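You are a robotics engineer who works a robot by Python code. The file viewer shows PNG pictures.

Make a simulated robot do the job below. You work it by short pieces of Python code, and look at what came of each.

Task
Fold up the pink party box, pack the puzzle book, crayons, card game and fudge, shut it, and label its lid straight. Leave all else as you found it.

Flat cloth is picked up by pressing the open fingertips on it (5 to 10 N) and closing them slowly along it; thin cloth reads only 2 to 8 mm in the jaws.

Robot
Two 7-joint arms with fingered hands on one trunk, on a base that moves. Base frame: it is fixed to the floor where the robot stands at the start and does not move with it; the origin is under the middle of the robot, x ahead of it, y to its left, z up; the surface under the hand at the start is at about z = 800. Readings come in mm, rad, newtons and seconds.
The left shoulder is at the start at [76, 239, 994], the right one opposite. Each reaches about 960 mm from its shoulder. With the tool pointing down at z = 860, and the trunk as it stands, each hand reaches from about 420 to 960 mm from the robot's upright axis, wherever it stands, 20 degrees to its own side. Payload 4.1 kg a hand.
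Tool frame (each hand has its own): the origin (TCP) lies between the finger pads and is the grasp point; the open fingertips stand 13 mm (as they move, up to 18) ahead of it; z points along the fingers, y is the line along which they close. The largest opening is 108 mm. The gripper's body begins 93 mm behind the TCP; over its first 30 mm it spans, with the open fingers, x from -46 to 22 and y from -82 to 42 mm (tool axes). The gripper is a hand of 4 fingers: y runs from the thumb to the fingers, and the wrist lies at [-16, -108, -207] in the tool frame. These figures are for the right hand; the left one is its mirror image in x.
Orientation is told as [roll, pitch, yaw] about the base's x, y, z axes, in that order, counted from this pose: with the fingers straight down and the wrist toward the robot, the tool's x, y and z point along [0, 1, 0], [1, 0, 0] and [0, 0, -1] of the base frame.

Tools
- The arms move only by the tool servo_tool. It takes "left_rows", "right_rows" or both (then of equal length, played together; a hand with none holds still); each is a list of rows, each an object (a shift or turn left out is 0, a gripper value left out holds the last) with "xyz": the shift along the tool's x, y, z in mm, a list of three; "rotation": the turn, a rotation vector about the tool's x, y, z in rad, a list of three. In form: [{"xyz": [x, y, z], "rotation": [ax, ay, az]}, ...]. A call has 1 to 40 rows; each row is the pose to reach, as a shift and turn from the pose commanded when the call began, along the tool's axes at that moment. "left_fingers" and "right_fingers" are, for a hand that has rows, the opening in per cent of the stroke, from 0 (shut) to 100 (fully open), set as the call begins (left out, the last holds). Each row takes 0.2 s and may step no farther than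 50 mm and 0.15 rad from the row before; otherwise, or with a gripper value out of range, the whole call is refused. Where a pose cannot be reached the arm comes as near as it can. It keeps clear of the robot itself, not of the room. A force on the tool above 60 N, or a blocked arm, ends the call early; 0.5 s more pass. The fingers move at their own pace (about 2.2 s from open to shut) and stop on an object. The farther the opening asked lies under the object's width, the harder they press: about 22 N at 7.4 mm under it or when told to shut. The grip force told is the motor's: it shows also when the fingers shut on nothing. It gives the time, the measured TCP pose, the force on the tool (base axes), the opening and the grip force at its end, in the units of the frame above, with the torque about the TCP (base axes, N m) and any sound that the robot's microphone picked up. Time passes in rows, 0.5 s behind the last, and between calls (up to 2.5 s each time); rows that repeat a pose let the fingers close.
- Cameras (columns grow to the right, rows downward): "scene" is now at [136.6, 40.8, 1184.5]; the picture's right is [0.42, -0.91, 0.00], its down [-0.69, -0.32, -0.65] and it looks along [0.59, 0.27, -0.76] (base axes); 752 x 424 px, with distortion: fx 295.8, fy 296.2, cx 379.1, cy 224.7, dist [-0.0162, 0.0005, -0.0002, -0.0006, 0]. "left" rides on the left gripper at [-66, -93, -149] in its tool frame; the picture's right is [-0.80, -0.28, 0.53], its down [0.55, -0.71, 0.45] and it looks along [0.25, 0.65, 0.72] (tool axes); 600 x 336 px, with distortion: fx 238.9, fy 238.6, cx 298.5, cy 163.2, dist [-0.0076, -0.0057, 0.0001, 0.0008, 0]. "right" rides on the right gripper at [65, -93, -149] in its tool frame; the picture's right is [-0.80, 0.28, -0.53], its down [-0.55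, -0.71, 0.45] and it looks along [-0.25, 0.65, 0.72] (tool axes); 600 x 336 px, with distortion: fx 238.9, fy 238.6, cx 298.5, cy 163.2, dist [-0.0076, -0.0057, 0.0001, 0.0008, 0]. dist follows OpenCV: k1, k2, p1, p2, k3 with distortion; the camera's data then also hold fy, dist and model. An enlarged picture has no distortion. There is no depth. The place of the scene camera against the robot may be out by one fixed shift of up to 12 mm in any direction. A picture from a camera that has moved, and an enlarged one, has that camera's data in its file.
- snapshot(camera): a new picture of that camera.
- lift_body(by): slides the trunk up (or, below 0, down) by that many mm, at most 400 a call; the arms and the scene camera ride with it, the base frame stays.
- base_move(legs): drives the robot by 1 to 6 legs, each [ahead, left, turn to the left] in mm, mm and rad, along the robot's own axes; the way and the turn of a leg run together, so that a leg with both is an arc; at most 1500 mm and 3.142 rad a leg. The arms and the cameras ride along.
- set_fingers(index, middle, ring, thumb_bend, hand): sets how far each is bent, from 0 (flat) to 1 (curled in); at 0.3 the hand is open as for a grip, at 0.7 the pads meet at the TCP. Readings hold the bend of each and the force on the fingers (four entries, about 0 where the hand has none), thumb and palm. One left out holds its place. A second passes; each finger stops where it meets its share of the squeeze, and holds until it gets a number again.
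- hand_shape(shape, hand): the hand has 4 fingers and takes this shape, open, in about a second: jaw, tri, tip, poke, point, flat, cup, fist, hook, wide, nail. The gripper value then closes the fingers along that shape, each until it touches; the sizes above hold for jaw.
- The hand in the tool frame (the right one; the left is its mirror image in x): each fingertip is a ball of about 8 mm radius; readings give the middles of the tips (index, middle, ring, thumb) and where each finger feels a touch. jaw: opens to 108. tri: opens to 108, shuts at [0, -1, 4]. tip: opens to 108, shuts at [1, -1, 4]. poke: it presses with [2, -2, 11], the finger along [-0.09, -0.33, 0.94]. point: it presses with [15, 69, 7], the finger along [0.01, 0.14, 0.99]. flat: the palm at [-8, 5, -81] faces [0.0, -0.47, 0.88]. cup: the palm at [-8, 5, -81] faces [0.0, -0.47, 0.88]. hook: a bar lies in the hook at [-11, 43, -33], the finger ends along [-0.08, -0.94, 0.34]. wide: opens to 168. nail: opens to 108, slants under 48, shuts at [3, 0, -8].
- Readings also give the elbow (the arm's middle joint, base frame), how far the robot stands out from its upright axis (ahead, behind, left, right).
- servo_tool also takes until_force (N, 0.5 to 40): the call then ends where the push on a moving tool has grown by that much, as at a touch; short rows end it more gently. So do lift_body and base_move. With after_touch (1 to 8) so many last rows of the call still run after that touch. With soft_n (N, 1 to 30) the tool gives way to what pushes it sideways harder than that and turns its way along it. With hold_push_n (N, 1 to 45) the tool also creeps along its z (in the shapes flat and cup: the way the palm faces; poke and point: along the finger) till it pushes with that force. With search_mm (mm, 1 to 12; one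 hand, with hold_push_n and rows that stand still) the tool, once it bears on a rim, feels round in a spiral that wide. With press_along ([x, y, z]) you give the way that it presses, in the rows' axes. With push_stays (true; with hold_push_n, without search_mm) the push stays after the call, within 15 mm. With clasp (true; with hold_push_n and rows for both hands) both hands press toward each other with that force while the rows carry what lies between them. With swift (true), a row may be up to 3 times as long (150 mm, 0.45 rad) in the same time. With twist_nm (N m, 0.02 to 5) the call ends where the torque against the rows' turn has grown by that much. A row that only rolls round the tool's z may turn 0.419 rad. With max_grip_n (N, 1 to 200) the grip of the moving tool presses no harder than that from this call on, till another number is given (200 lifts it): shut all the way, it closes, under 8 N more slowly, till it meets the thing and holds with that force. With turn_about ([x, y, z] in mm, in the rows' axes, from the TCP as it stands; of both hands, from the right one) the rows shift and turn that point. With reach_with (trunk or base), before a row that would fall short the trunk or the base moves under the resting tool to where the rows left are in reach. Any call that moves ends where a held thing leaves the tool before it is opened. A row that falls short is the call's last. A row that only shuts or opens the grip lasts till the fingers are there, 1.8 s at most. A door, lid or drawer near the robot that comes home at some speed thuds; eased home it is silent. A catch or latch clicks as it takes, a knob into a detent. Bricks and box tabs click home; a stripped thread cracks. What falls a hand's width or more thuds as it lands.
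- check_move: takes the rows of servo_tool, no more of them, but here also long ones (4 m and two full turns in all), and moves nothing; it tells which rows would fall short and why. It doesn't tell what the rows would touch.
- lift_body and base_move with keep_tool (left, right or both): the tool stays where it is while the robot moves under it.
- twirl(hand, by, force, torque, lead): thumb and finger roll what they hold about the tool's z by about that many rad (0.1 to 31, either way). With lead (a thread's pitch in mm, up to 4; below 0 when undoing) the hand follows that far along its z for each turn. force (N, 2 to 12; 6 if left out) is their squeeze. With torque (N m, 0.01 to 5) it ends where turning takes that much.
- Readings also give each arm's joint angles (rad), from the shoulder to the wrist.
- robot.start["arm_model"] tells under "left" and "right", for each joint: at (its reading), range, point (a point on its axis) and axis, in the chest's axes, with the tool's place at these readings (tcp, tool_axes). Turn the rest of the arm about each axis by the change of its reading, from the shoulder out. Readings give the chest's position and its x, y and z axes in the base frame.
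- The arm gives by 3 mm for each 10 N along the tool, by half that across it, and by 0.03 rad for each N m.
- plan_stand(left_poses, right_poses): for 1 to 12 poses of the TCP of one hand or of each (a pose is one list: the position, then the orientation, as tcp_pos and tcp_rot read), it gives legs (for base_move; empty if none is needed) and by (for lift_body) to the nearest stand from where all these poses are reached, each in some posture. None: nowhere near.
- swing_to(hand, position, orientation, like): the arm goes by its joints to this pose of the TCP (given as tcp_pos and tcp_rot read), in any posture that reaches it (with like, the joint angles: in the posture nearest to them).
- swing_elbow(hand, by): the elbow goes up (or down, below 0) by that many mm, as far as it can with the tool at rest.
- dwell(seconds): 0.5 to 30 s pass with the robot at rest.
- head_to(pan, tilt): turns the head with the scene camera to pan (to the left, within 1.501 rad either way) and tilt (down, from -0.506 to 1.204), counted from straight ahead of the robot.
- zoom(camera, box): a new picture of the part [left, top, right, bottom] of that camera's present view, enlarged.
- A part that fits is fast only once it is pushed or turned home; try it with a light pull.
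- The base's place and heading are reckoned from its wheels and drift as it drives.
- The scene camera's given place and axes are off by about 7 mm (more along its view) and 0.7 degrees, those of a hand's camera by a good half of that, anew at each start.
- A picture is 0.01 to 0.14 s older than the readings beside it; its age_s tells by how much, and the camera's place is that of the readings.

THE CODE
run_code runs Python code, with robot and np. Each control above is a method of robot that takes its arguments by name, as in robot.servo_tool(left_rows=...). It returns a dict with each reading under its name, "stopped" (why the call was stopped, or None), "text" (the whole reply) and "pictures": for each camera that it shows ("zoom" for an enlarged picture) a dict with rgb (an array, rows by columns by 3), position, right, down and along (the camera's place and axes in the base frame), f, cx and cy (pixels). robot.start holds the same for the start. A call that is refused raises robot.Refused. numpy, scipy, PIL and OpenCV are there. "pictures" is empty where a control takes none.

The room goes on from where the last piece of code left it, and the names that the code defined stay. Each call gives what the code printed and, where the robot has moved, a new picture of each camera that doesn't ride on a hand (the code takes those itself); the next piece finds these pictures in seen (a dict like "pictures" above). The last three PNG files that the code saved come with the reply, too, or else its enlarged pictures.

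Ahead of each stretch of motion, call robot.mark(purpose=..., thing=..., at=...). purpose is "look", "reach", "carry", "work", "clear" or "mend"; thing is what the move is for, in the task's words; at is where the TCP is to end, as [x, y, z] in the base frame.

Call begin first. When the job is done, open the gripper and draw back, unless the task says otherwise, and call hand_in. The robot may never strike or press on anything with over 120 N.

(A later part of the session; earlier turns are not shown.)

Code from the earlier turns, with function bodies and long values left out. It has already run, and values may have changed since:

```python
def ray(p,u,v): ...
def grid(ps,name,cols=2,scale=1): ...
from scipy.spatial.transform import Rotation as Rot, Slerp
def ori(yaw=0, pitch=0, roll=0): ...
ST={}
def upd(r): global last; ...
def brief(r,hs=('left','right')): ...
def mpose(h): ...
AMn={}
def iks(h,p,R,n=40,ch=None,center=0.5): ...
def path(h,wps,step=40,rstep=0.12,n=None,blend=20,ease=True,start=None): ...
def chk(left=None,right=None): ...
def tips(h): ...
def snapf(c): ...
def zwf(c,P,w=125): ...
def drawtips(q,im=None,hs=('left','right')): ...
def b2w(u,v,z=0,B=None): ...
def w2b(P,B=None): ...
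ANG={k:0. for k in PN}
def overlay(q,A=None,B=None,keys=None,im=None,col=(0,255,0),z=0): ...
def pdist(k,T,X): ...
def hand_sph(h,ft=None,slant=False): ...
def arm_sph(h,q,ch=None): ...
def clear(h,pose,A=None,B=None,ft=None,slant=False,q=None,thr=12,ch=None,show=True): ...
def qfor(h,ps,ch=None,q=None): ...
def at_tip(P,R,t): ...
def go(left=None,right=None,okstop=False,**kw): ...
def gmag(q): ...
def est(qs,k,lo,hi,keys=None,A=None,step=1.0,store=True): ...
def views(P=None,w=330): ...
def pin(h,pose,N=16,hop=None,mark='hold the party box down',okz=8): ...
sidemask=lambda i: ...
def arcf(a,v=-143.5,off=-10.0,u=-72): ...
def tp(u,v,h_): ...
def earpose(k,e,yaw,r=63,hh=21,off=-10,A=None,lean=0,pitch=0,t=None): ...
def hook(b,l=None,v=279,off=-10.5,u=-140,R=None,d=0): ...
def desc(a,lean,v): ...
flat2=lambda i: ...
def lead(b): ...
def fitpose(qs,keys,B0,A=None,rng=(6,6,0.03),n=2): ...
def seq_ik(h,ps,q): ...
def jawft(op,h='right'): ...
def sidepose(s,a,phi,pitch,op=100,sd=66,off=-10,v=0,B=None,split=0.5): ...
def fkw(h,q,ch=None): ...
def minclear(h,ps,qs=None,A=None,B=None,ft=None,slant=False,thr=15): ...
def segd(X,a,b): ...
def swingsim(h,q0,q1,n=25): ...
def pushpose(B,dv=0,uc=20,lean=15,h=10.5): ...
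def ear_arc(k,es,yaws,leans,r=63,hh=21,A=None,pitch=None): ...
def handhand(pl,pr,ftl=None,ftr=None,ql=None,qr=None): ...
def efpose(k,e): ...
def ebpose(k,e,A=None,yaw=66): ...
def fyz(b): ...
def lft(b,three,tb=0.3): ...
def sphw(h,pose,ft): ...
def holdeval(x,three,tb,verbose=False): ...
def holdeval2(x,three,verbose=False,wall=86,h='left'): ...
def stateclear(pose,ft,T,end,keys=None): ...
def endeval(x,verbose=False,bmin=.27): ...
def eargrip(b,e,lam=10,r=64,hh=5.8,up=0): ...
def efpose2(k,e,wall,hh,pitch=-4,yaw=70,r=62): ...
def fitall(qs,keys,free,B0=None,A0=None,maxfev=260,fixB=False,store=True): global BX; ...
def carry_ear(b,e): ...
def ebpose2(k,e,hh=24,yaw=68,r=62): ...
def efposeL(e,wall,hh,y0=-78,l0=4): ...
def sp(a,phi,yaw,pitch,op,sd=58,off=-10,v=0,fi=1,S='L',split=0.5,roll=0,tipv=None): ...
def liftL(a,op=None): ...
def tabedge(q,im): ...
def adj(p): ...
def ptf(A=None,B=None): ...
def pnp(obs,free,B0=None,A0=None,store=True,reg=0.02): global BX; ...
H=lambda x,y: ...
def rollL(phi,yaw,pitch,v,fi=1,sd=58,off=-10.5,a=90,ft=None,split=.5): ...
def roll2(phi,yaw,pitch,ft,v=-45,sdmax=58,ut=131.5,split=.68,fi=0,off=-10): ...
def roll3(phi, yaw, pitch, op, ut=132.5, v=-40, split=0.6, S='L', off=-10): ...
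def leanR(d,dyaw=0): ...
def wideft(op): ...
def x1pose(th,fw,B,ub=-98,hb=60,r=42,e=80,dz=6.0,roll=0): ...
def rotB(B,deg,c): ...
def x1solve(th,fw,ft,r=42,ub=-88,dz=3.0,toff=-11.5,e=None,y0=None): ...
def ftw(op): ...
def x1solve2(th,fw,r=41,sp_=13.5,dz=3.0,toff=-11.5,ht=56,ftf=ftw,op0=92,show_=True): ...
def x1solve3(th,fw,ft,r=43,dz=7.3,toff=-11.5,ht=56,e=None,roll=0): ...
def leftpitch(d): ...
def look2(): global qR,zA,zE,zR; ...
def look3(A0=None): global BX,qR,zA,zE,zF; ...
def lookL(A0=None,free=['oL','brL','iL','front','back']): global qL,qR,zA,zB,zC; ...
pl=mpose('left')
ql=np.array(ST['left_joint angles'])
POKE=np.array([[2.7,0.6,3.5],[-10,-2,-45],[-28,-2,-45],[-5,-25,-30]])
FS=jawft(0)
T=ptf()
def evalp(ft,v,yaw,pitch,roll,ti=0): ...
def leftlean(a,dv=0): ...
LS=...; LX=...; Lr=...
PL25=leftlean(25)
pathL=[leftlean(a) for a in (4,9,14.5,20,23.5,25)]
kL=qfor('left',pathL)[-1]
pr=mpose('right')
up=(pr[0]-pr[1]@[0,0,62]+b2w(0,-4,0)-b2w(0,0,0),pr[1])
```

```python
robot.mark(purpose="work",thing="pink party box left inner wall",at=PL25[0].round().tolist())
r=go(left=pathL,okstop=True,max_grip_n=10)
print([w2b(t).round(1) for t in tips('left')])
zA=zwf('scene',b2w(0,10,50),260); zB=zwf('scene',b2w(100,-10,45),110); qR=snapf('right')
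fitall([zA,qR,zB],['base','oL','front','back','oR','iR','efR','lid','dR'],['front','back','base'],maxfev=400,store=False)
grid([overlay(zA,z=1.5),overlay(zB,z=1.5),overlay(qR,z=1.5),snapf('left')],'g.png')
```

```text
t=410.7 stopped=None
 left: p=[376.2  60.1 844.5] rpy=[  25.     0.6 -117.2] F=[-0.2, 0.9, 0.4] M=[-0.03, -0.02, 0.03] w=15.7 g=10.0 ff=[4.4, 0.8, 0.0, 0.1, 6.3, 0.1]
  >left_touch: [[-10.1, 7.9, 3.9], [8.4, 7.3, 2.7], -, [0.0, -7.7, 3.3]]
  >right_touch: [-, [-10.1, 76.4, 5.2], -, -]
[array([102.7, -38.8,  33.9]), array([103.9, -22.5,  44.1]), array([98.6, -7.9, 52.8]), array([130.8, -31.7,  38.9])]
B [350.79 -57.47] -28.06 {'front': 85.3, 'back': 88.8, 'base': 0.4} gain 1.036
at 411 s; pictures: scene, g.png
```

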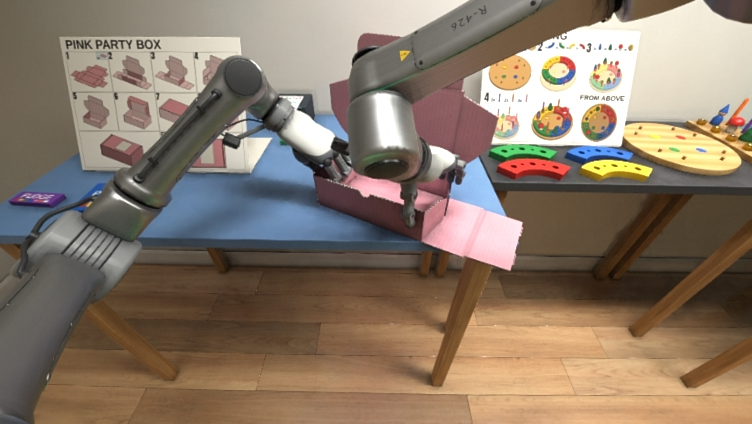

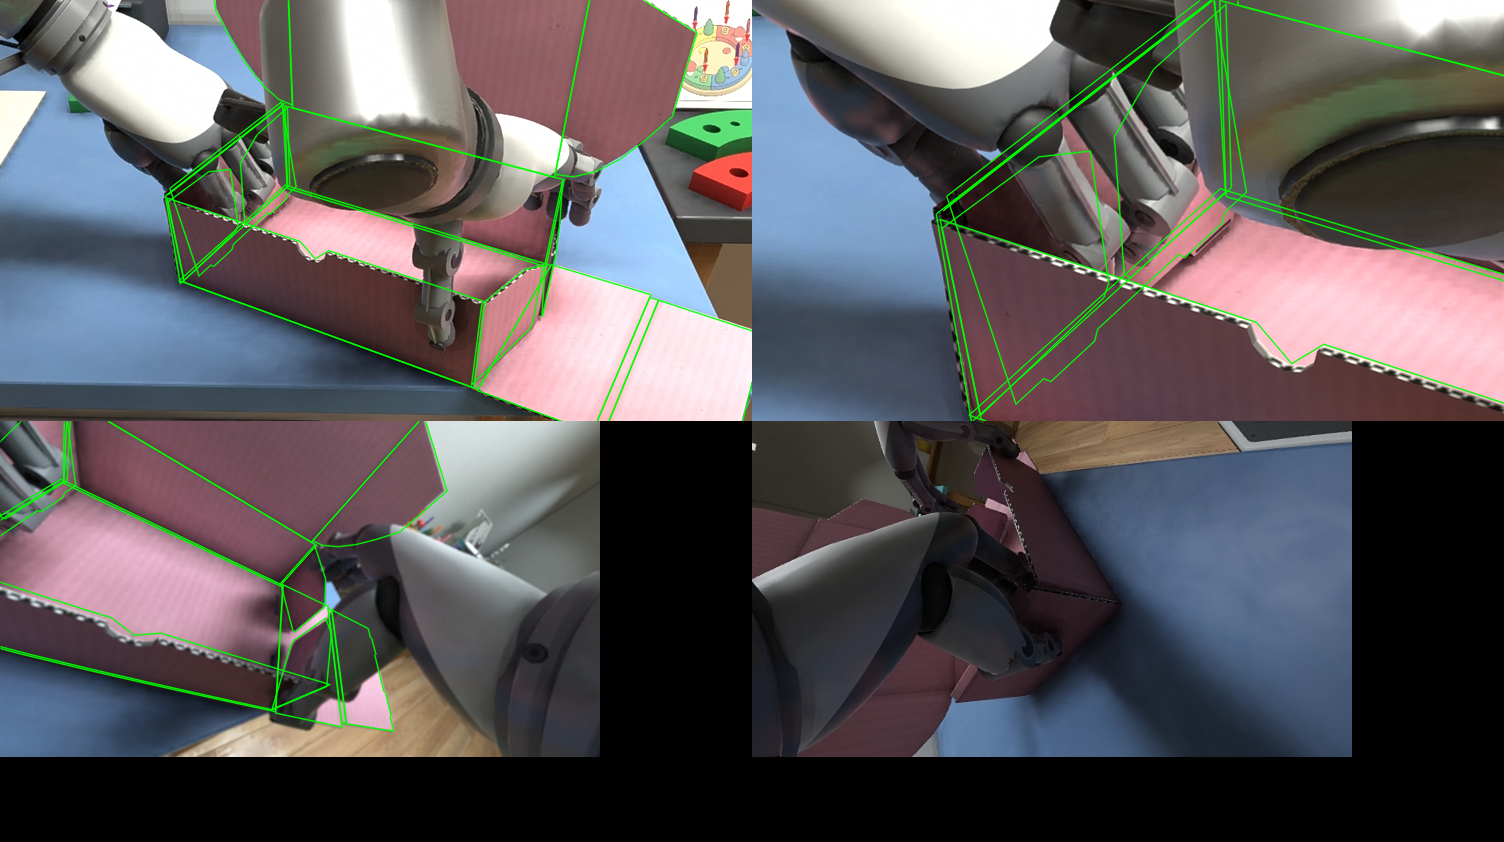

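```python
BX=np.array([350.5,-57.5,np.radians(-28.06)]); ANG.update({'front':85.5,'back':88.5})
pr=mpose('right'); up=(pr[0]-pr[1]@[0,0,62]+b2w(0,-4,0)-b2w(0,0,0),pr[1])
up2=(up[0]+b2w(45,0,12)-b2w(0,0,0),ori(-28,-13))
P=path('right',[up,up2],step=22,blend=18); minclear('right',P,qs=[k[0] for k in qfor('right',P)],thr=15)
robot.mark(purpose="reach",thing="pink party box left inner wall top",at=at_tip(b2w(114.5,21,85),ori(32,-22),POKE[0])[0].round().tolist())
r=go(right=P,left=[mpose('left')],max_grip_n=14,okstop=True)
r=upd(robot.hand_shape(shape='poke',hand='right')); print(r['right_fingertips'],r['right_bend'],r['right_width'])
POKE=np.array(r['right_fingertips'],float)
zA=zwf('scene',b2w(0,10,50),260); zB=zwf('scene',b2w(100,-10,45),110); qR=snapf('right')
fitall([zA,qR,zB],['base','oL','front','back','oR','iR','efR','lid','dR'],['front','back'],maxfev=400)
grid([overlay(zA,z=1.5),overlay(zB,z=1.5),overlay(qR,z=1.5),zB],'g.png')
tgt=at_tip(b2w(114.5,21,100),ori(32,-22),POKE[0]); mid=at_tip(b2w(70,8,120),ori(15,-20),POKE[0])
P=path('right',[mid,tgt],step=25,rstep=0.13); o=qfor('right',P); kL=np.array(ST['left_joint angles'])
print(len(P),o[-1][0].round(2),min(k[3] for k in o),min(handhand(mpose('left'),p,None,POKE,kL,k[0]) for p,k in zip(P,o)))
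minclear('right',P,qs=[k[0] for k in o],ft=POKE,thr=45)
```

```text
right [(0.4, 'front', 'thumb_tip', 0), (12.7, 'front', 'thumb', 0), (13.5, 'ebR', 'middle_tip', 0)]
t=412.4 stopped=None
 left: p=[376.2  59.8 844.5] rpy=[  25.     0.6 -117.3] F=[-0.3, 0.8, -0.1] M=[-0.05, 0.04, -0.03] w=15.5 g=14.0 ff=[6.0, 2.7, 0.0, 0.1, 8.7, 0.0]
 right: p=[279.5 -81.2 933.9] rpy=[ -0.5 -12.5 -27.8] F=[0.1, 0.2, 0.1] M=[0.02, -0.05, 0.0] w=113.1 g=0.1 ff=[0.1, 0.0, 0.1, 0.0, 0.1, 0.0]
  >left_touch: [[-10.4, 7.8, 3.8], [9.3, 7.1, 3.0], -, [-0.3, -5.8, 2.0]]
[[2.6, 3.1, 3.9], [-9.1, -4.3, -45.3], [-27.0, -8.7, -57.2], [7.0, -0.4, -41.7]] [0.7, 0.9, 0.94, 1.0] 0.0
B [351.24 -59.28] -28.06 {'front': 85.5, 'back': 90.5} gain 1.139
10 [ 1.97  0.65 -1.82  1.39 -1.89  0.45 -2.11] 0.5996086414233239 (14.6, 'ring', 'thumb')
   right [(10.0, 'brL', 'index_tip', 9), (10.0, 'iL', 'index_tip', 9), (13.2, 'lid', 'palm', 9), (14.7, 'lid', 'ring', 9), (15.5, 'oL', 'index_tip', 9), (16.5, 'dL', 'ring', 9), (19.5, 'tuck', 'palm', 9), (21.3, 'ebL', 'index_tip', 9), (26.3, 'dL', 'middle', 9), (26.4, 'tuck', 'ring', 8)]
at 414 s; pictures: scene, g.png
```

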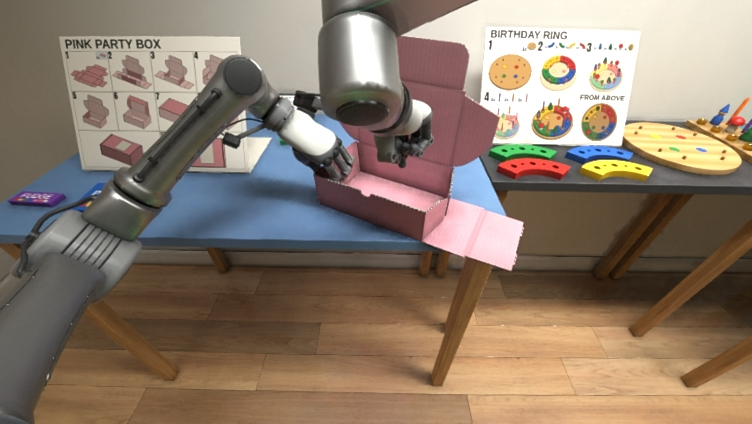

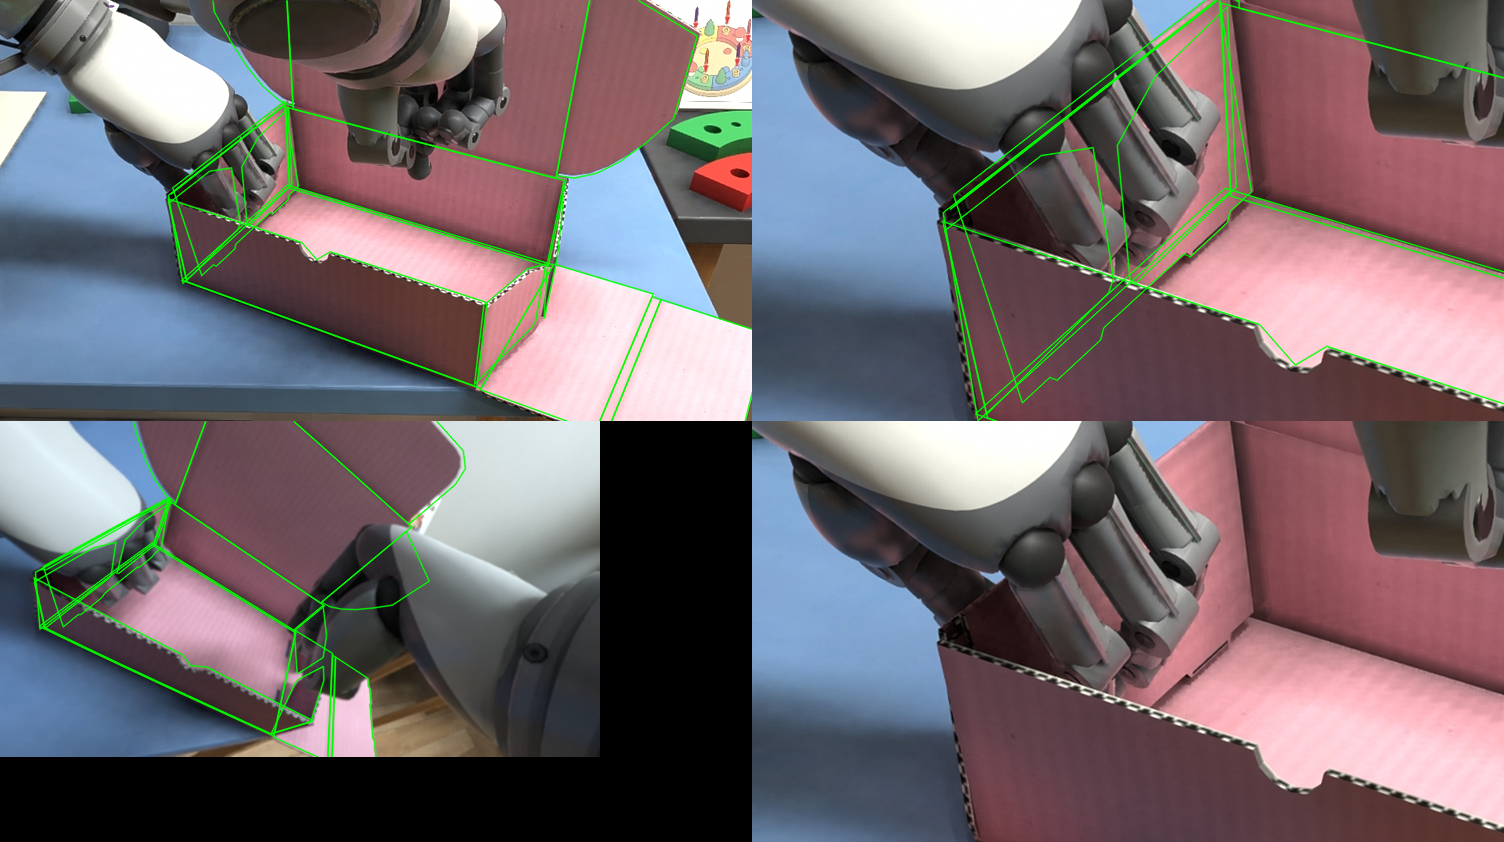

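```python
pl=mpose('left'); tc=w2b(pl[0]+pl[1]@np.array(ST['left_touch'][3])); print('thumb contact',tc.round(1))
du=tc[0]-122.1; BX[:2]+=(b2w(du,0,0)-b2w(0,0,0))[:2]; ANG['back']=89; print(BX)
tgt=at_tip(b2w(114.5,21,102),ori(32,-22),POKE[0]); mid=at_tip(b2w(70,8,120),ori(15,-20),POKE[0])
P=path('right',[mid,tgt],step=25,rstep=0.13)
t=chk(right=P)
if 'every row' in t:
    r=go(right=P)
    print(w2b(tips('right')[0]).round(1),ST['right_joint angles'])
    z1=zwf('scene',b2w(114,21,88),70); z2=zwf('right',b2w(114,21,88),100); z3=zwf('left',b2w(114,21,88),140); zA=zwf('scene',b2w(0,10,50),260)
    k=['oL','brL','iL']
    grid([drawtips(z1,overlay(z1,keys=k),['right']),drawtips(z2,overlay(z2,keys=k),['right']),drawtips(z3,overlay(z3,keys=k),['right']),overlay(zA,z=1.5)],'g.png')
```

```text
thumb contact [122.7 -33.5  39.3]
[351.54 -58.71  -0.49]
every row is in reach
right fingertips at the last pose, as now bent (base frame): [[425.0, 34.0, 908.0], [408.0, 10.0, 951.0], [411.0, -9.0, 960.0], [404.0, 27.0, 949.0]]
t=416.5 stopped=None
 right: p=[421.8  28.4 909.6] rpy=[  0.  -21.9  32.1] F=[0.4, -0.5, 0.5] M=[0.04, 0.0, -0.02] w=0.0 g=0.0 ff=[0.0, 0.0, 0.0, 0.0, 0.0, 0.0]
  >left_touch: [[-9.4, 6.9, 3.2], [8.0, 7.0, 2.6], -, [-0.4, -6.4, 1.8]]
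[111.6  19.3 103. ] [1.988, 0.661, -1.824, 1.407, -1.887, 0.449, -2.096]
at 416 s; pictures: scene, g.png
```

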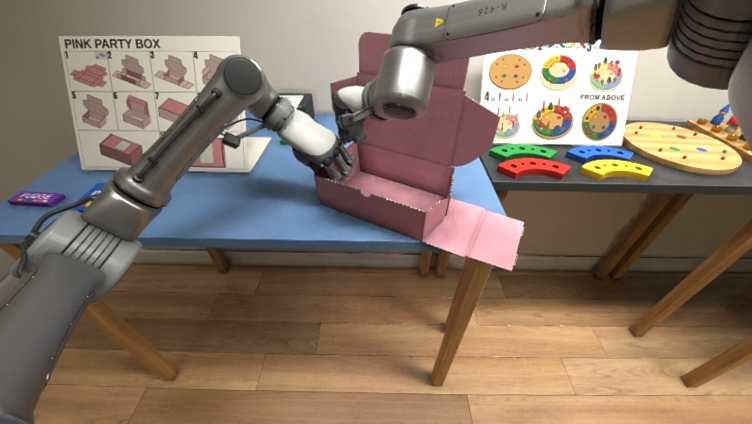

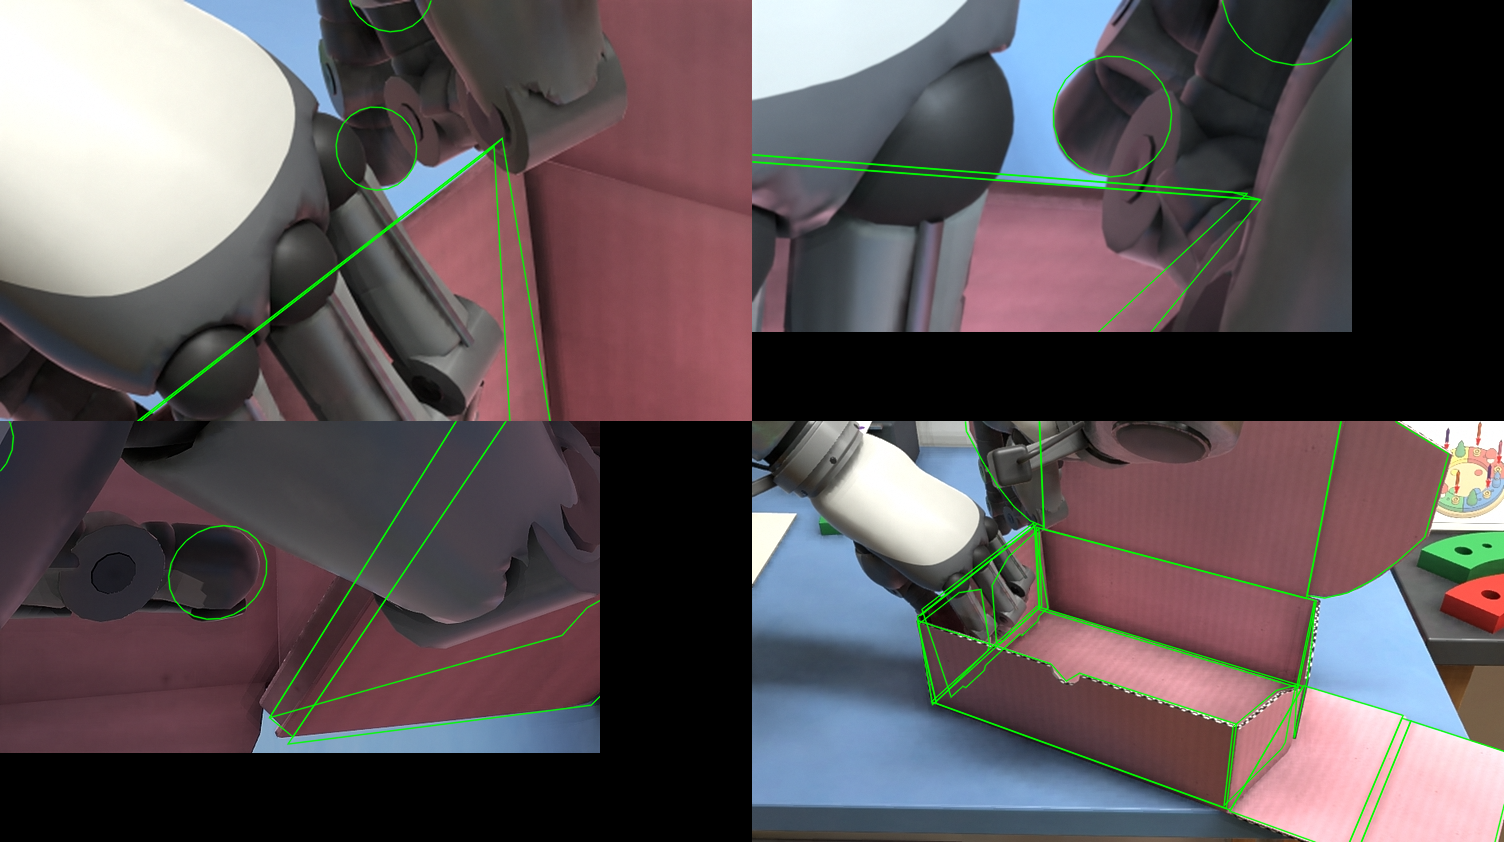

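```python
def edge_u(q,pts,vs):
    out=[]
    for (x,y) in pts:
        d=ray(q,x,y); o=np.array(q['position']); o_=w2b(o); d_=w2b(o+100*d)-o_
        out.append((o_,d_))
    return out
rows=[];rhs=[]
for q,pts in((z1,[(400,207),(490,158)]),(z2,[(248,181),(348,185)]),(z3,[(265,272),(330,164)])):
    for o_,d_ in edge_u(q,pts,None):
        n=np.array([-d_[2],d_[0]]); n/=np.linalg.norm(n); n*=np.sign(n[1]); rows.append(n); rhs.append(n@o_[[0,2]]-1.5)
rows=np.array(rows); rhs=np.array(rhs); s=np.linalg.lstsq(rows,rhs,rcond=None)[0]; print(s,(rows@s-rhs).round(1),rows.round(2))
```

```text
[114.03  80.96] [-1.3  2.  -0.1 -0.6 -0.  -0.1] [[ 0.67  0.74]
 [ 0.68  0.73]
 [ 0.8   0.6 ]
 [ 0.8   0.6 ]
 [-0.54  0.84]
 [-0.54  0.84]]
at 416 s; pictures: none, as the robot has not moved
```

```python
R_=mpose('right')[1]
wp=[at_tip(b2w(114.3,19.5,h),R_,POKE[0]) for h in(97,93,90,87.5,85,82.5,80,78)]
robot.mark(purpose="work",thing="pink party box left inner wall top",at=at_tip(b2w(114.3,19.5,86.5),R_,POKE[0])[0].round().tolist())
r=go(right=wp,until_force=22,okstop=True); brief(r,['left'])
print(w2b(tips('right')[0]).round(1),[w2b(t).round(1) for t in tips('left')]); print([l for l in r['text'].split('\n') if not l.startswith(('left_','right_'))])
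z1=zwf('scene',b2w(114,21,88),70); z2=zwf('scene',b2w(110,30,10),70); z3=zwf('left',b2w(114,21,88),140); zA=zwf('scene',b2w(0,10,50),260)
grid([z1,z2,z3,overlay(zA,z=1.5)],'g.png')
```

```text
t=418.6 stopped=None
 right: p=[419.1  30.1 892. ] rpy=[  0.3 -22.6  31.9] F=[-3.1, -1.0, 13.9] M=[0.05, -0.06, 0.01] w=0.0 g=0.1 ff=[14.3, 0.0, 0.1, 0.0, 0.0, 0.1]
  >left_touch: [[-9.0, 5.9, 3.4], [8.7, 6.2, 3.1], -, [-0.7, -6.2, 2.0]]
  >right_touch: [[0.3, 3.8, 11.2], -, -, -]
t=418.6 stopped=None
 left: p=[375.1  58.9 842.3] rpy=[  25.2    0.7 -117.2] F=[1.6, 1.4, -0.5] M=[0.04, 0.0, -0.01] w=14.0 g=13.7 ff=[4.2, 1.9, 0.0, 0.1, 8.9, 0.0]
  >left_touch: [[-9.0, 5.9, 3.4], [8.7, 6.2, 3.1], -, [-0.7, -6.2, 2.0]]
  >right_touch: [[0.3, 3.8, 11.2], -, -, -]
[112.9  17.1  85.7] [array([103. , -41.2,  31.7]), array([102.5, -24.9,  39.3]), array([ 97.1, -10.1,  50.6]), array([127.1, -34.6,  35.9])]
['time: 418.6', "right joints allow a turn about the tool's z of: [1.047, -0.175]", 'trunk travel left (down, up): [-497.0, 443.0]', 'robot x, y, heading: [-318.7, -50.7, -0.003]', 'stands out: [778.0, 289.0, 496.0, 372.0]', 'chest position: [-316.6, -48.7, 988.9]', 'chest axes: [[1.0, -0.0047, -0.0034], [0.0047, 1.0, -0.0006], [0.0034, 0.0006, 1.0]]', 'head pan, tilt: [-0.002, 0.721]', 'stops so far: 1, the hardest at 63 N']
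at 419 s; pictures: scene, g.png
```

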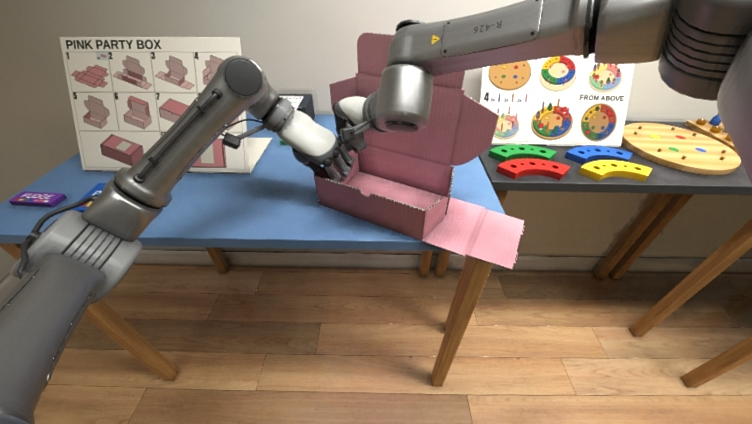

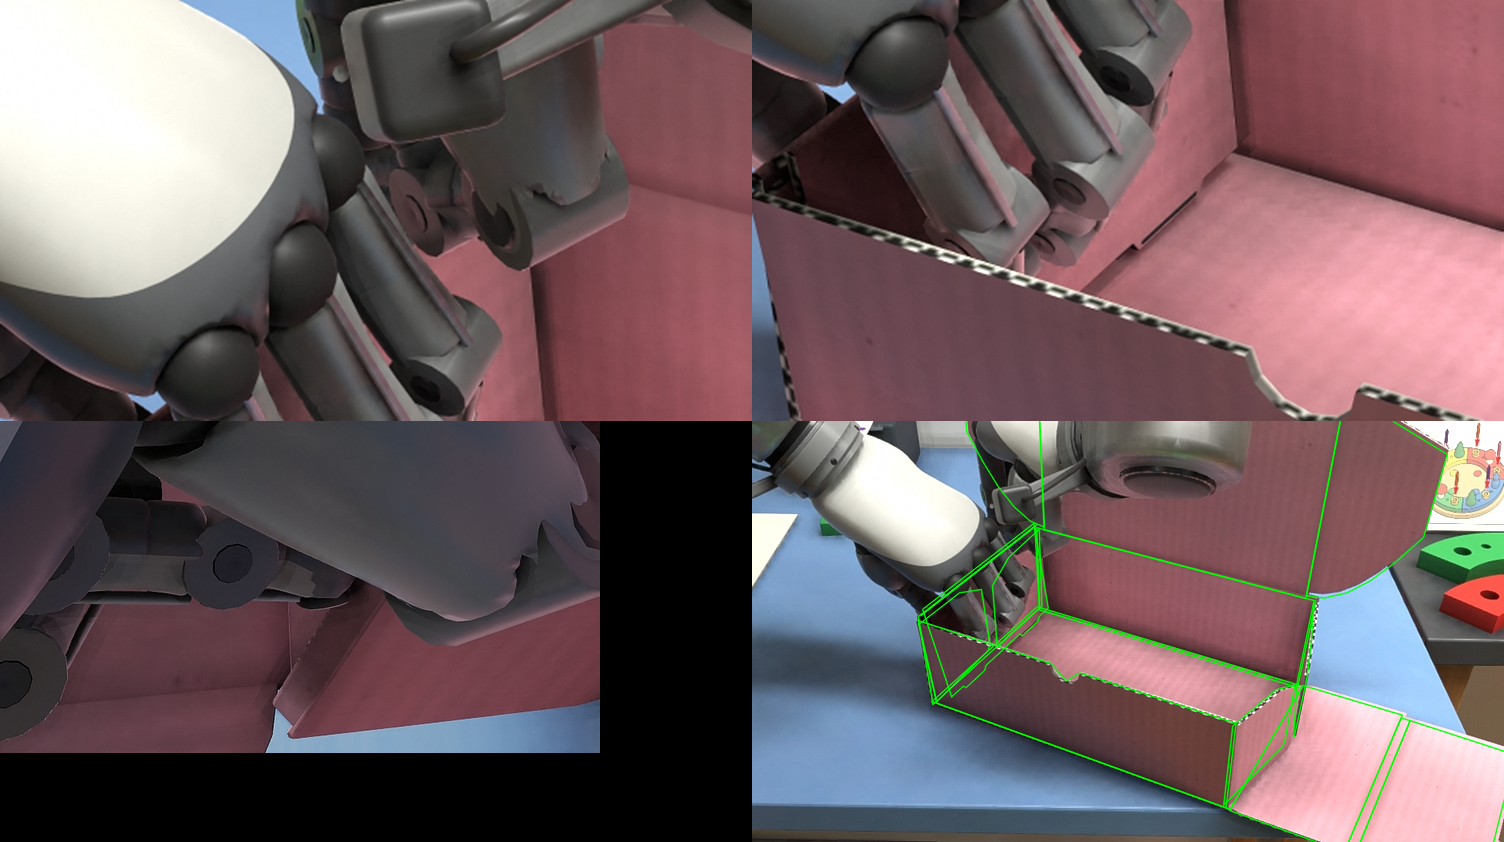

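```python
z1=zwf('scene',b2w(112,41,2),40); z2=zwf('scene',b2w(116,-74,76),40); z3=zwf('left',b2w(117,72,76),70); z4=zwf('left',b2w(117,-72,76),90); qR=snapf('right')
A={'oL':90,'brL':90,'iL':90}
grid([z1,z2,overlay(z1,A=A,keys=['iL','base'],z=-1.5),overlay(z2,A=A,keys=['oL','brL','iL','front','efL'])],'g.png'); grid([z3,z4,qR,overlay(z3,A=A,keys=['oL','brL','iL'])],'t.png')
```

```text
at 419 s; pictures: g.png, t.png
```

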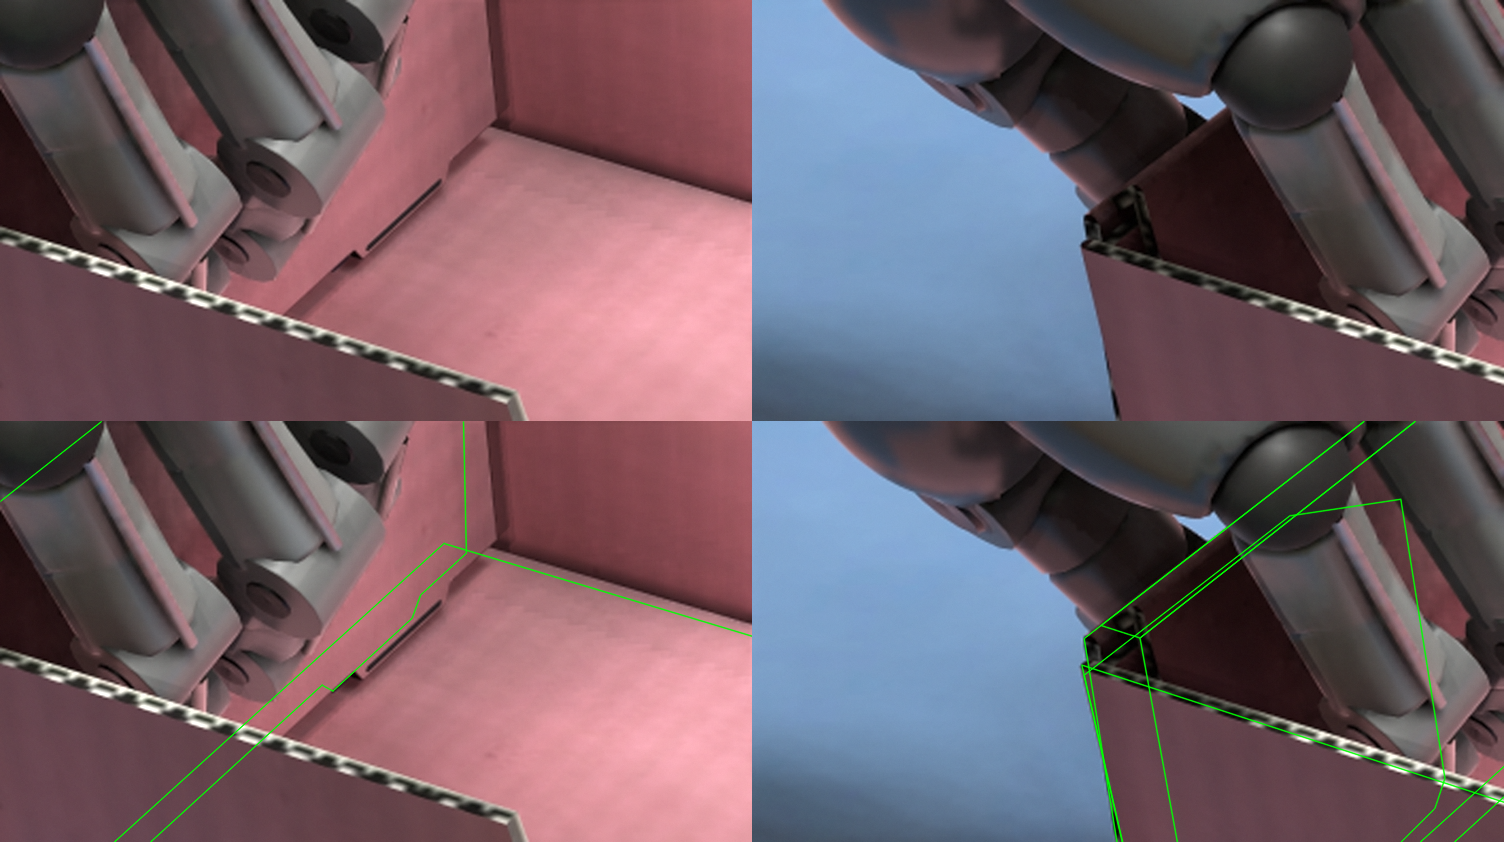

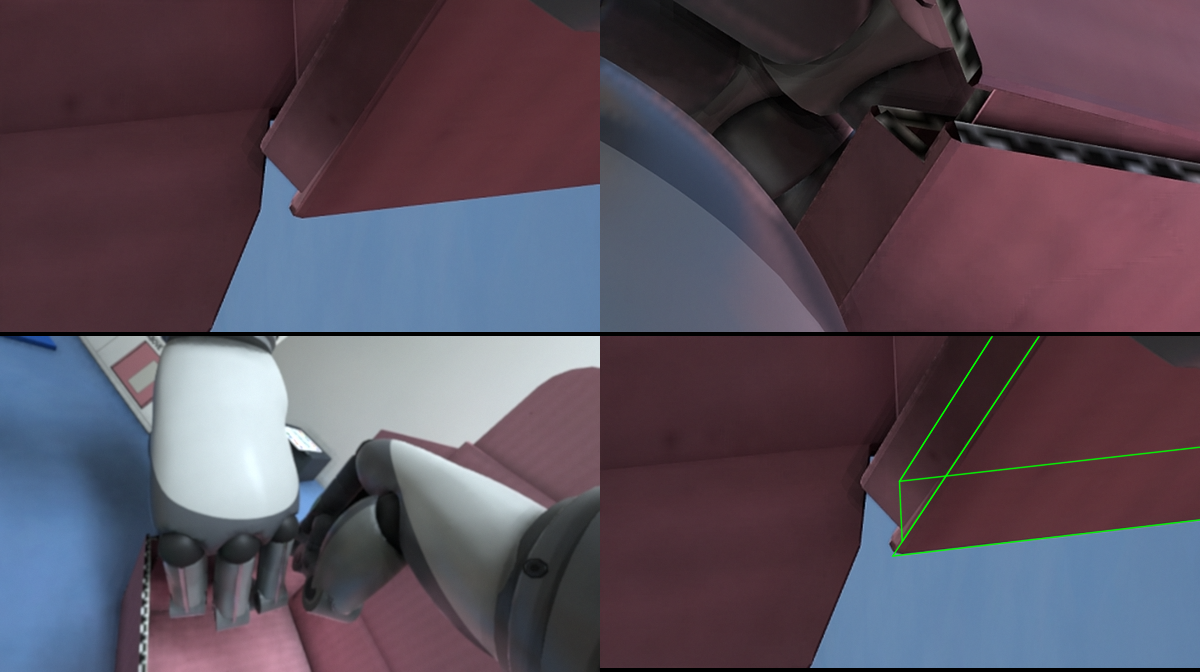

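```python
p,R_=mpose('right'); du=b2w(1,0,0)-b2w(0,0,0); dv=b2w(0,1,0)-b2w(0,0,0)
wp=[(p+du*min(1.5,0.4*i)+dv*0.2*i+[0,0,-1.8*i],R_) for i in range(1,8)]
r=go(right=wp,until_force=15,okstop=True); brief(r,['left'])
print(w2b(tips('right')[0]).round(1),[w2b(t).round(1) for t in tips('left')]); print([l for l in r['text'].split('\n') if not l.startswith(('left_','right_'))][:4])
z1=zwf('scene',b2w(112,41,2),40); z2=zwf('scene',b2w(116,-74,76),40); z3=zwf('left',b2w(117,72,76),70); z4=zwf('left',b2w(117,-72,76),90)
grid([z1,z2,z3,z4],'g.png')
```

```text
t=420.7 stopped=stopped in row 7 (right hand): the force on the tool changed by as much as was asked; the commanded pose now lies on the row's line, as far along as the tool got
 right: p=[420.1  31.3 889.4] rpy=[  0.1 -22.5  32.1] F=[0.9, -1.0, 1.6] M=[-0.02, -0.02, 0.01] w=0.0 g=0.1 ff=[2.3, 0.0, 0.1, 0.0, 0.0, 0.0]
  >left_touch: [[-9.8, 4.5, 2.6], [9.1, 5.2, 2.7], -, [-0.8, -3.5, 2.0]]
  >right_touch: [[1.6, -0.4, 9.7], -, -, -]
  >heard: click, click
t=420.7 stopped=stopped in row 7 (right hand): the force on the tool changed by as much as was asked; the commanded pose now lies on the row's line, as far along as the tool got
 left: p=[375.9  60.1 843.2] rpy=[  25.2    0.6 -117.3] F=[-0.1, 1.0, 1.6] M=[-0.02, 0.01, 0.02] w=11.4 g=14.1 ff=[5.4, 2.8, 0.0, 0.0, 9.2, 0.0]
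  >left_touch: [[-9.8, 4.5, 2.6], [9.1, 5.2, 2.7], -, [-0.8, -3.5, 2.0]]
  >right_touch: [[1.6, -0.4, 9.7], -, -, -]
  >heard: click, click
[117.2  18.3  83.1] [array([105.1, -42.2,  32.5]), array([104.5, -25.1,  40.8]), array([ 98.5, -10. ,  51.5]), array([125.6, -35.3,  38.2])]
['time: 420.7', "right joints allow a turn about the tool's z of: [1.047, 0.0]", 'trunk travel left (down, up): [-497.0, 443.0]', 'robot x, y, heading: [-318.6, -50.7, -0.003]']
at 421 s; pictures: scene, g.png
```

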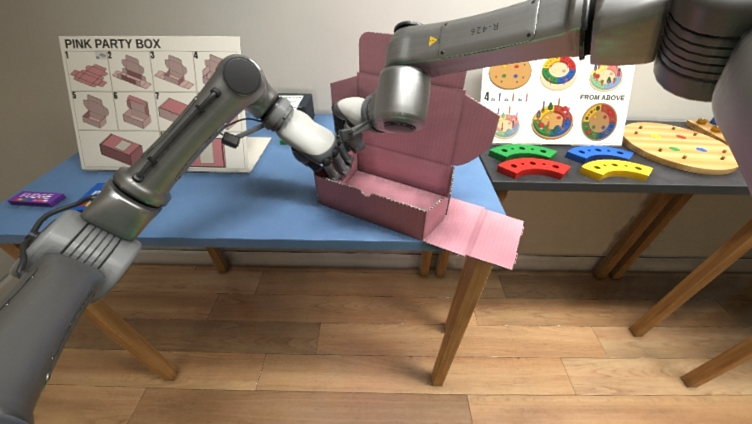

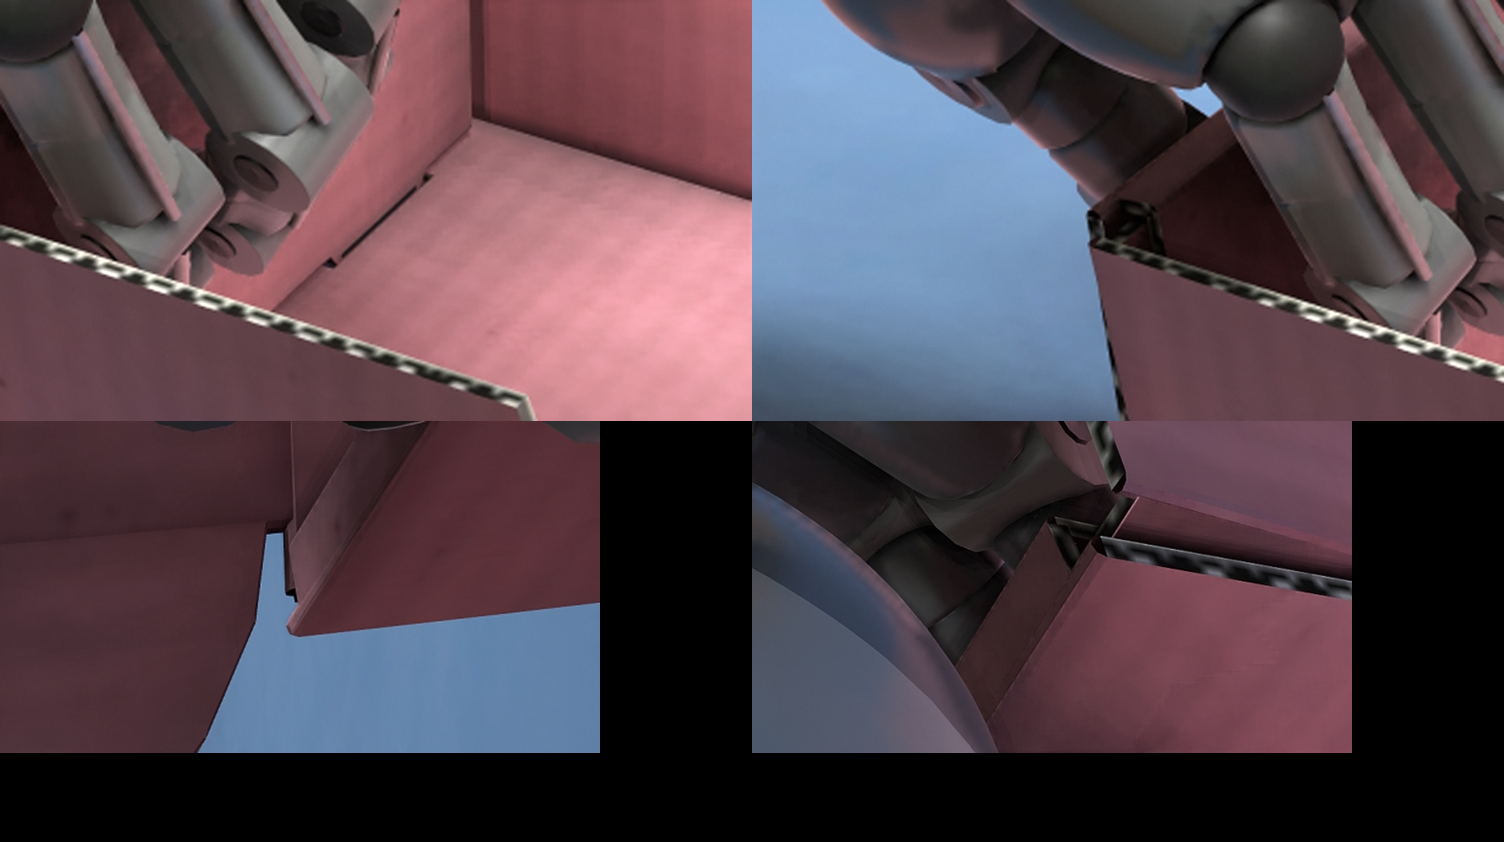

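```python
ANG.update({'oL':90,'brL':90,'iL':90,'efL':90,'ebL':90})
zA=zwf('scene',b2w(0,10,50),260); zD=zwf('scene',b2w(-170,0,20),170); qL=snapf('left')
fitall([zA,zD],['base','oL','front','back','oR','iR','efR','ebR','lid','dR'],['front','back','efR','ebR'],maxfev=700)
grid([overlay(zA,z=1.5),overlay(zD,z=1.5),zD,overlay(qL,z=1.5)],'g.png')
print(AMn['right']['lo'],AMn['right']['hi'])
yb=np.degrees(BX[2])+90
for a,phi,pitch,op in((0,0,-80,100),(45,0,-60,80),(90,0,-45,66),(90,90,-30,55),(90,180,0,8)):
    p,R=sp(a,phi,yb,pitch,op,sd=58 if phi<100 else 40,v=-45,fi=0,S='R')
    print(a,phi,p.round())
    for q,e,m in iks('right',p,R)[:4]: print('    ',q.round(2),e.round(),round(m,2))
```

```text
B [351.8  -60.77] -27.95 {'front': 85.7, 'back': 89.1, 'efR': 76.7, 'ebR': 76.4} gain 1.359
[-1.15 -0.4  -2.57  0.03 -2.86 -2.01 -3.  ] [2.97 2.57 2.57 2.51 2.86 2.01 3.  ]
0 0 [ 190. -288.  733.]
     [-0.04  0.53 -0.12  1.61 -0.47  1.08  1.21] [-235. -479.  655.] 0.87
     [ 0.18  1.13 -0.89  1.83  0.51  1.01  0.38] [-178. -622.  810.] 0.66
     [ 0.59  1.29 -1.49  1.89  0.85  1.22  0.08] [-106. -636.  895.] 0.59
     [ 0.03  0.21  0.26  1.55 -0.9   1.34  1.51] [-209. -376.  617.] 0.58
45 0 [ 200. -271.  853.]
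     [ 0.15  0.51  0.22  1.89 -1.18  1.08  2.1 ] [-163. -480.  666.] 0.6
     [ 0.08  0.98 -0.21  1.97 -0.55  0.61  1.62] [-195. -603.  774.] 0.51
     [ 0.98  1.61 -1.32  1.97 -2.38 -0.73 -2.43] [-122. -652. 1041.] 0.45
     [ 0.23  1.42 -0.66  2.19  0.55  0.48  0.62] [-180. -662.  923.] 0.29
90 0 [ 243. -189.  916.]
     [ 0.59  1.15 -0.48  1.96 -1.02  0.49  2.36] [ -71. -615.  879.] 0.52
     [ 0.76  1.35 -0.87  2.07 -0.4   0.23  1.79] [ -77. -636.  956.] 0.41
     [ 1.73  1.49 -1.78  2.03 -2.43 -0.33 -2.11] [ -59. -605. 1133.] 0.4
     [ 0.49  0.68  0.01  1.92 -1.5   1.04  2.6 ] [ -45. -514.  749.] 0.37
90 90 [ 277. -125.  879.]
     [ 1.44  1.27 -1.6   1.97 -0.43  0.11  2.  ] [  11. -579. 1062.] 0.51
     [ 1.49  1.28 -1.68  2.09  0.12  0.01  1.46] [   9. -579. 1073.] 0.4
     [ 2.04  1.18 -2.11  2.21  2.25  0.19 -0.38] [  12. -517. 1200.] 0.28
     [ 0.65  0.53 -0.19  2.21  1.17 -1.31 -0.01] [  14. -450.  752.] 0.27
90 180 [ 266. -147.  843.]
     [ 1.98  1.08 -2.13  1.8  -0.72  0.43  2.55] [  43. -491. 1187.] 0.4
     [ 1.11  0.96 -0.81  2.13  1.41 -1.23  0.25] [  60. -531.  948.] 0.35
     [ 1.36  1.11 -1.17  2.14  1.49 -0.95  0.28] [  52. -545. 1036.] 0.34
     [ 1.92  1.13 -1.88  2.14  1.65 -0.49  0.28] [  37. -506. 1176.] 0.34
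at 421 s; pictures: g.png
```

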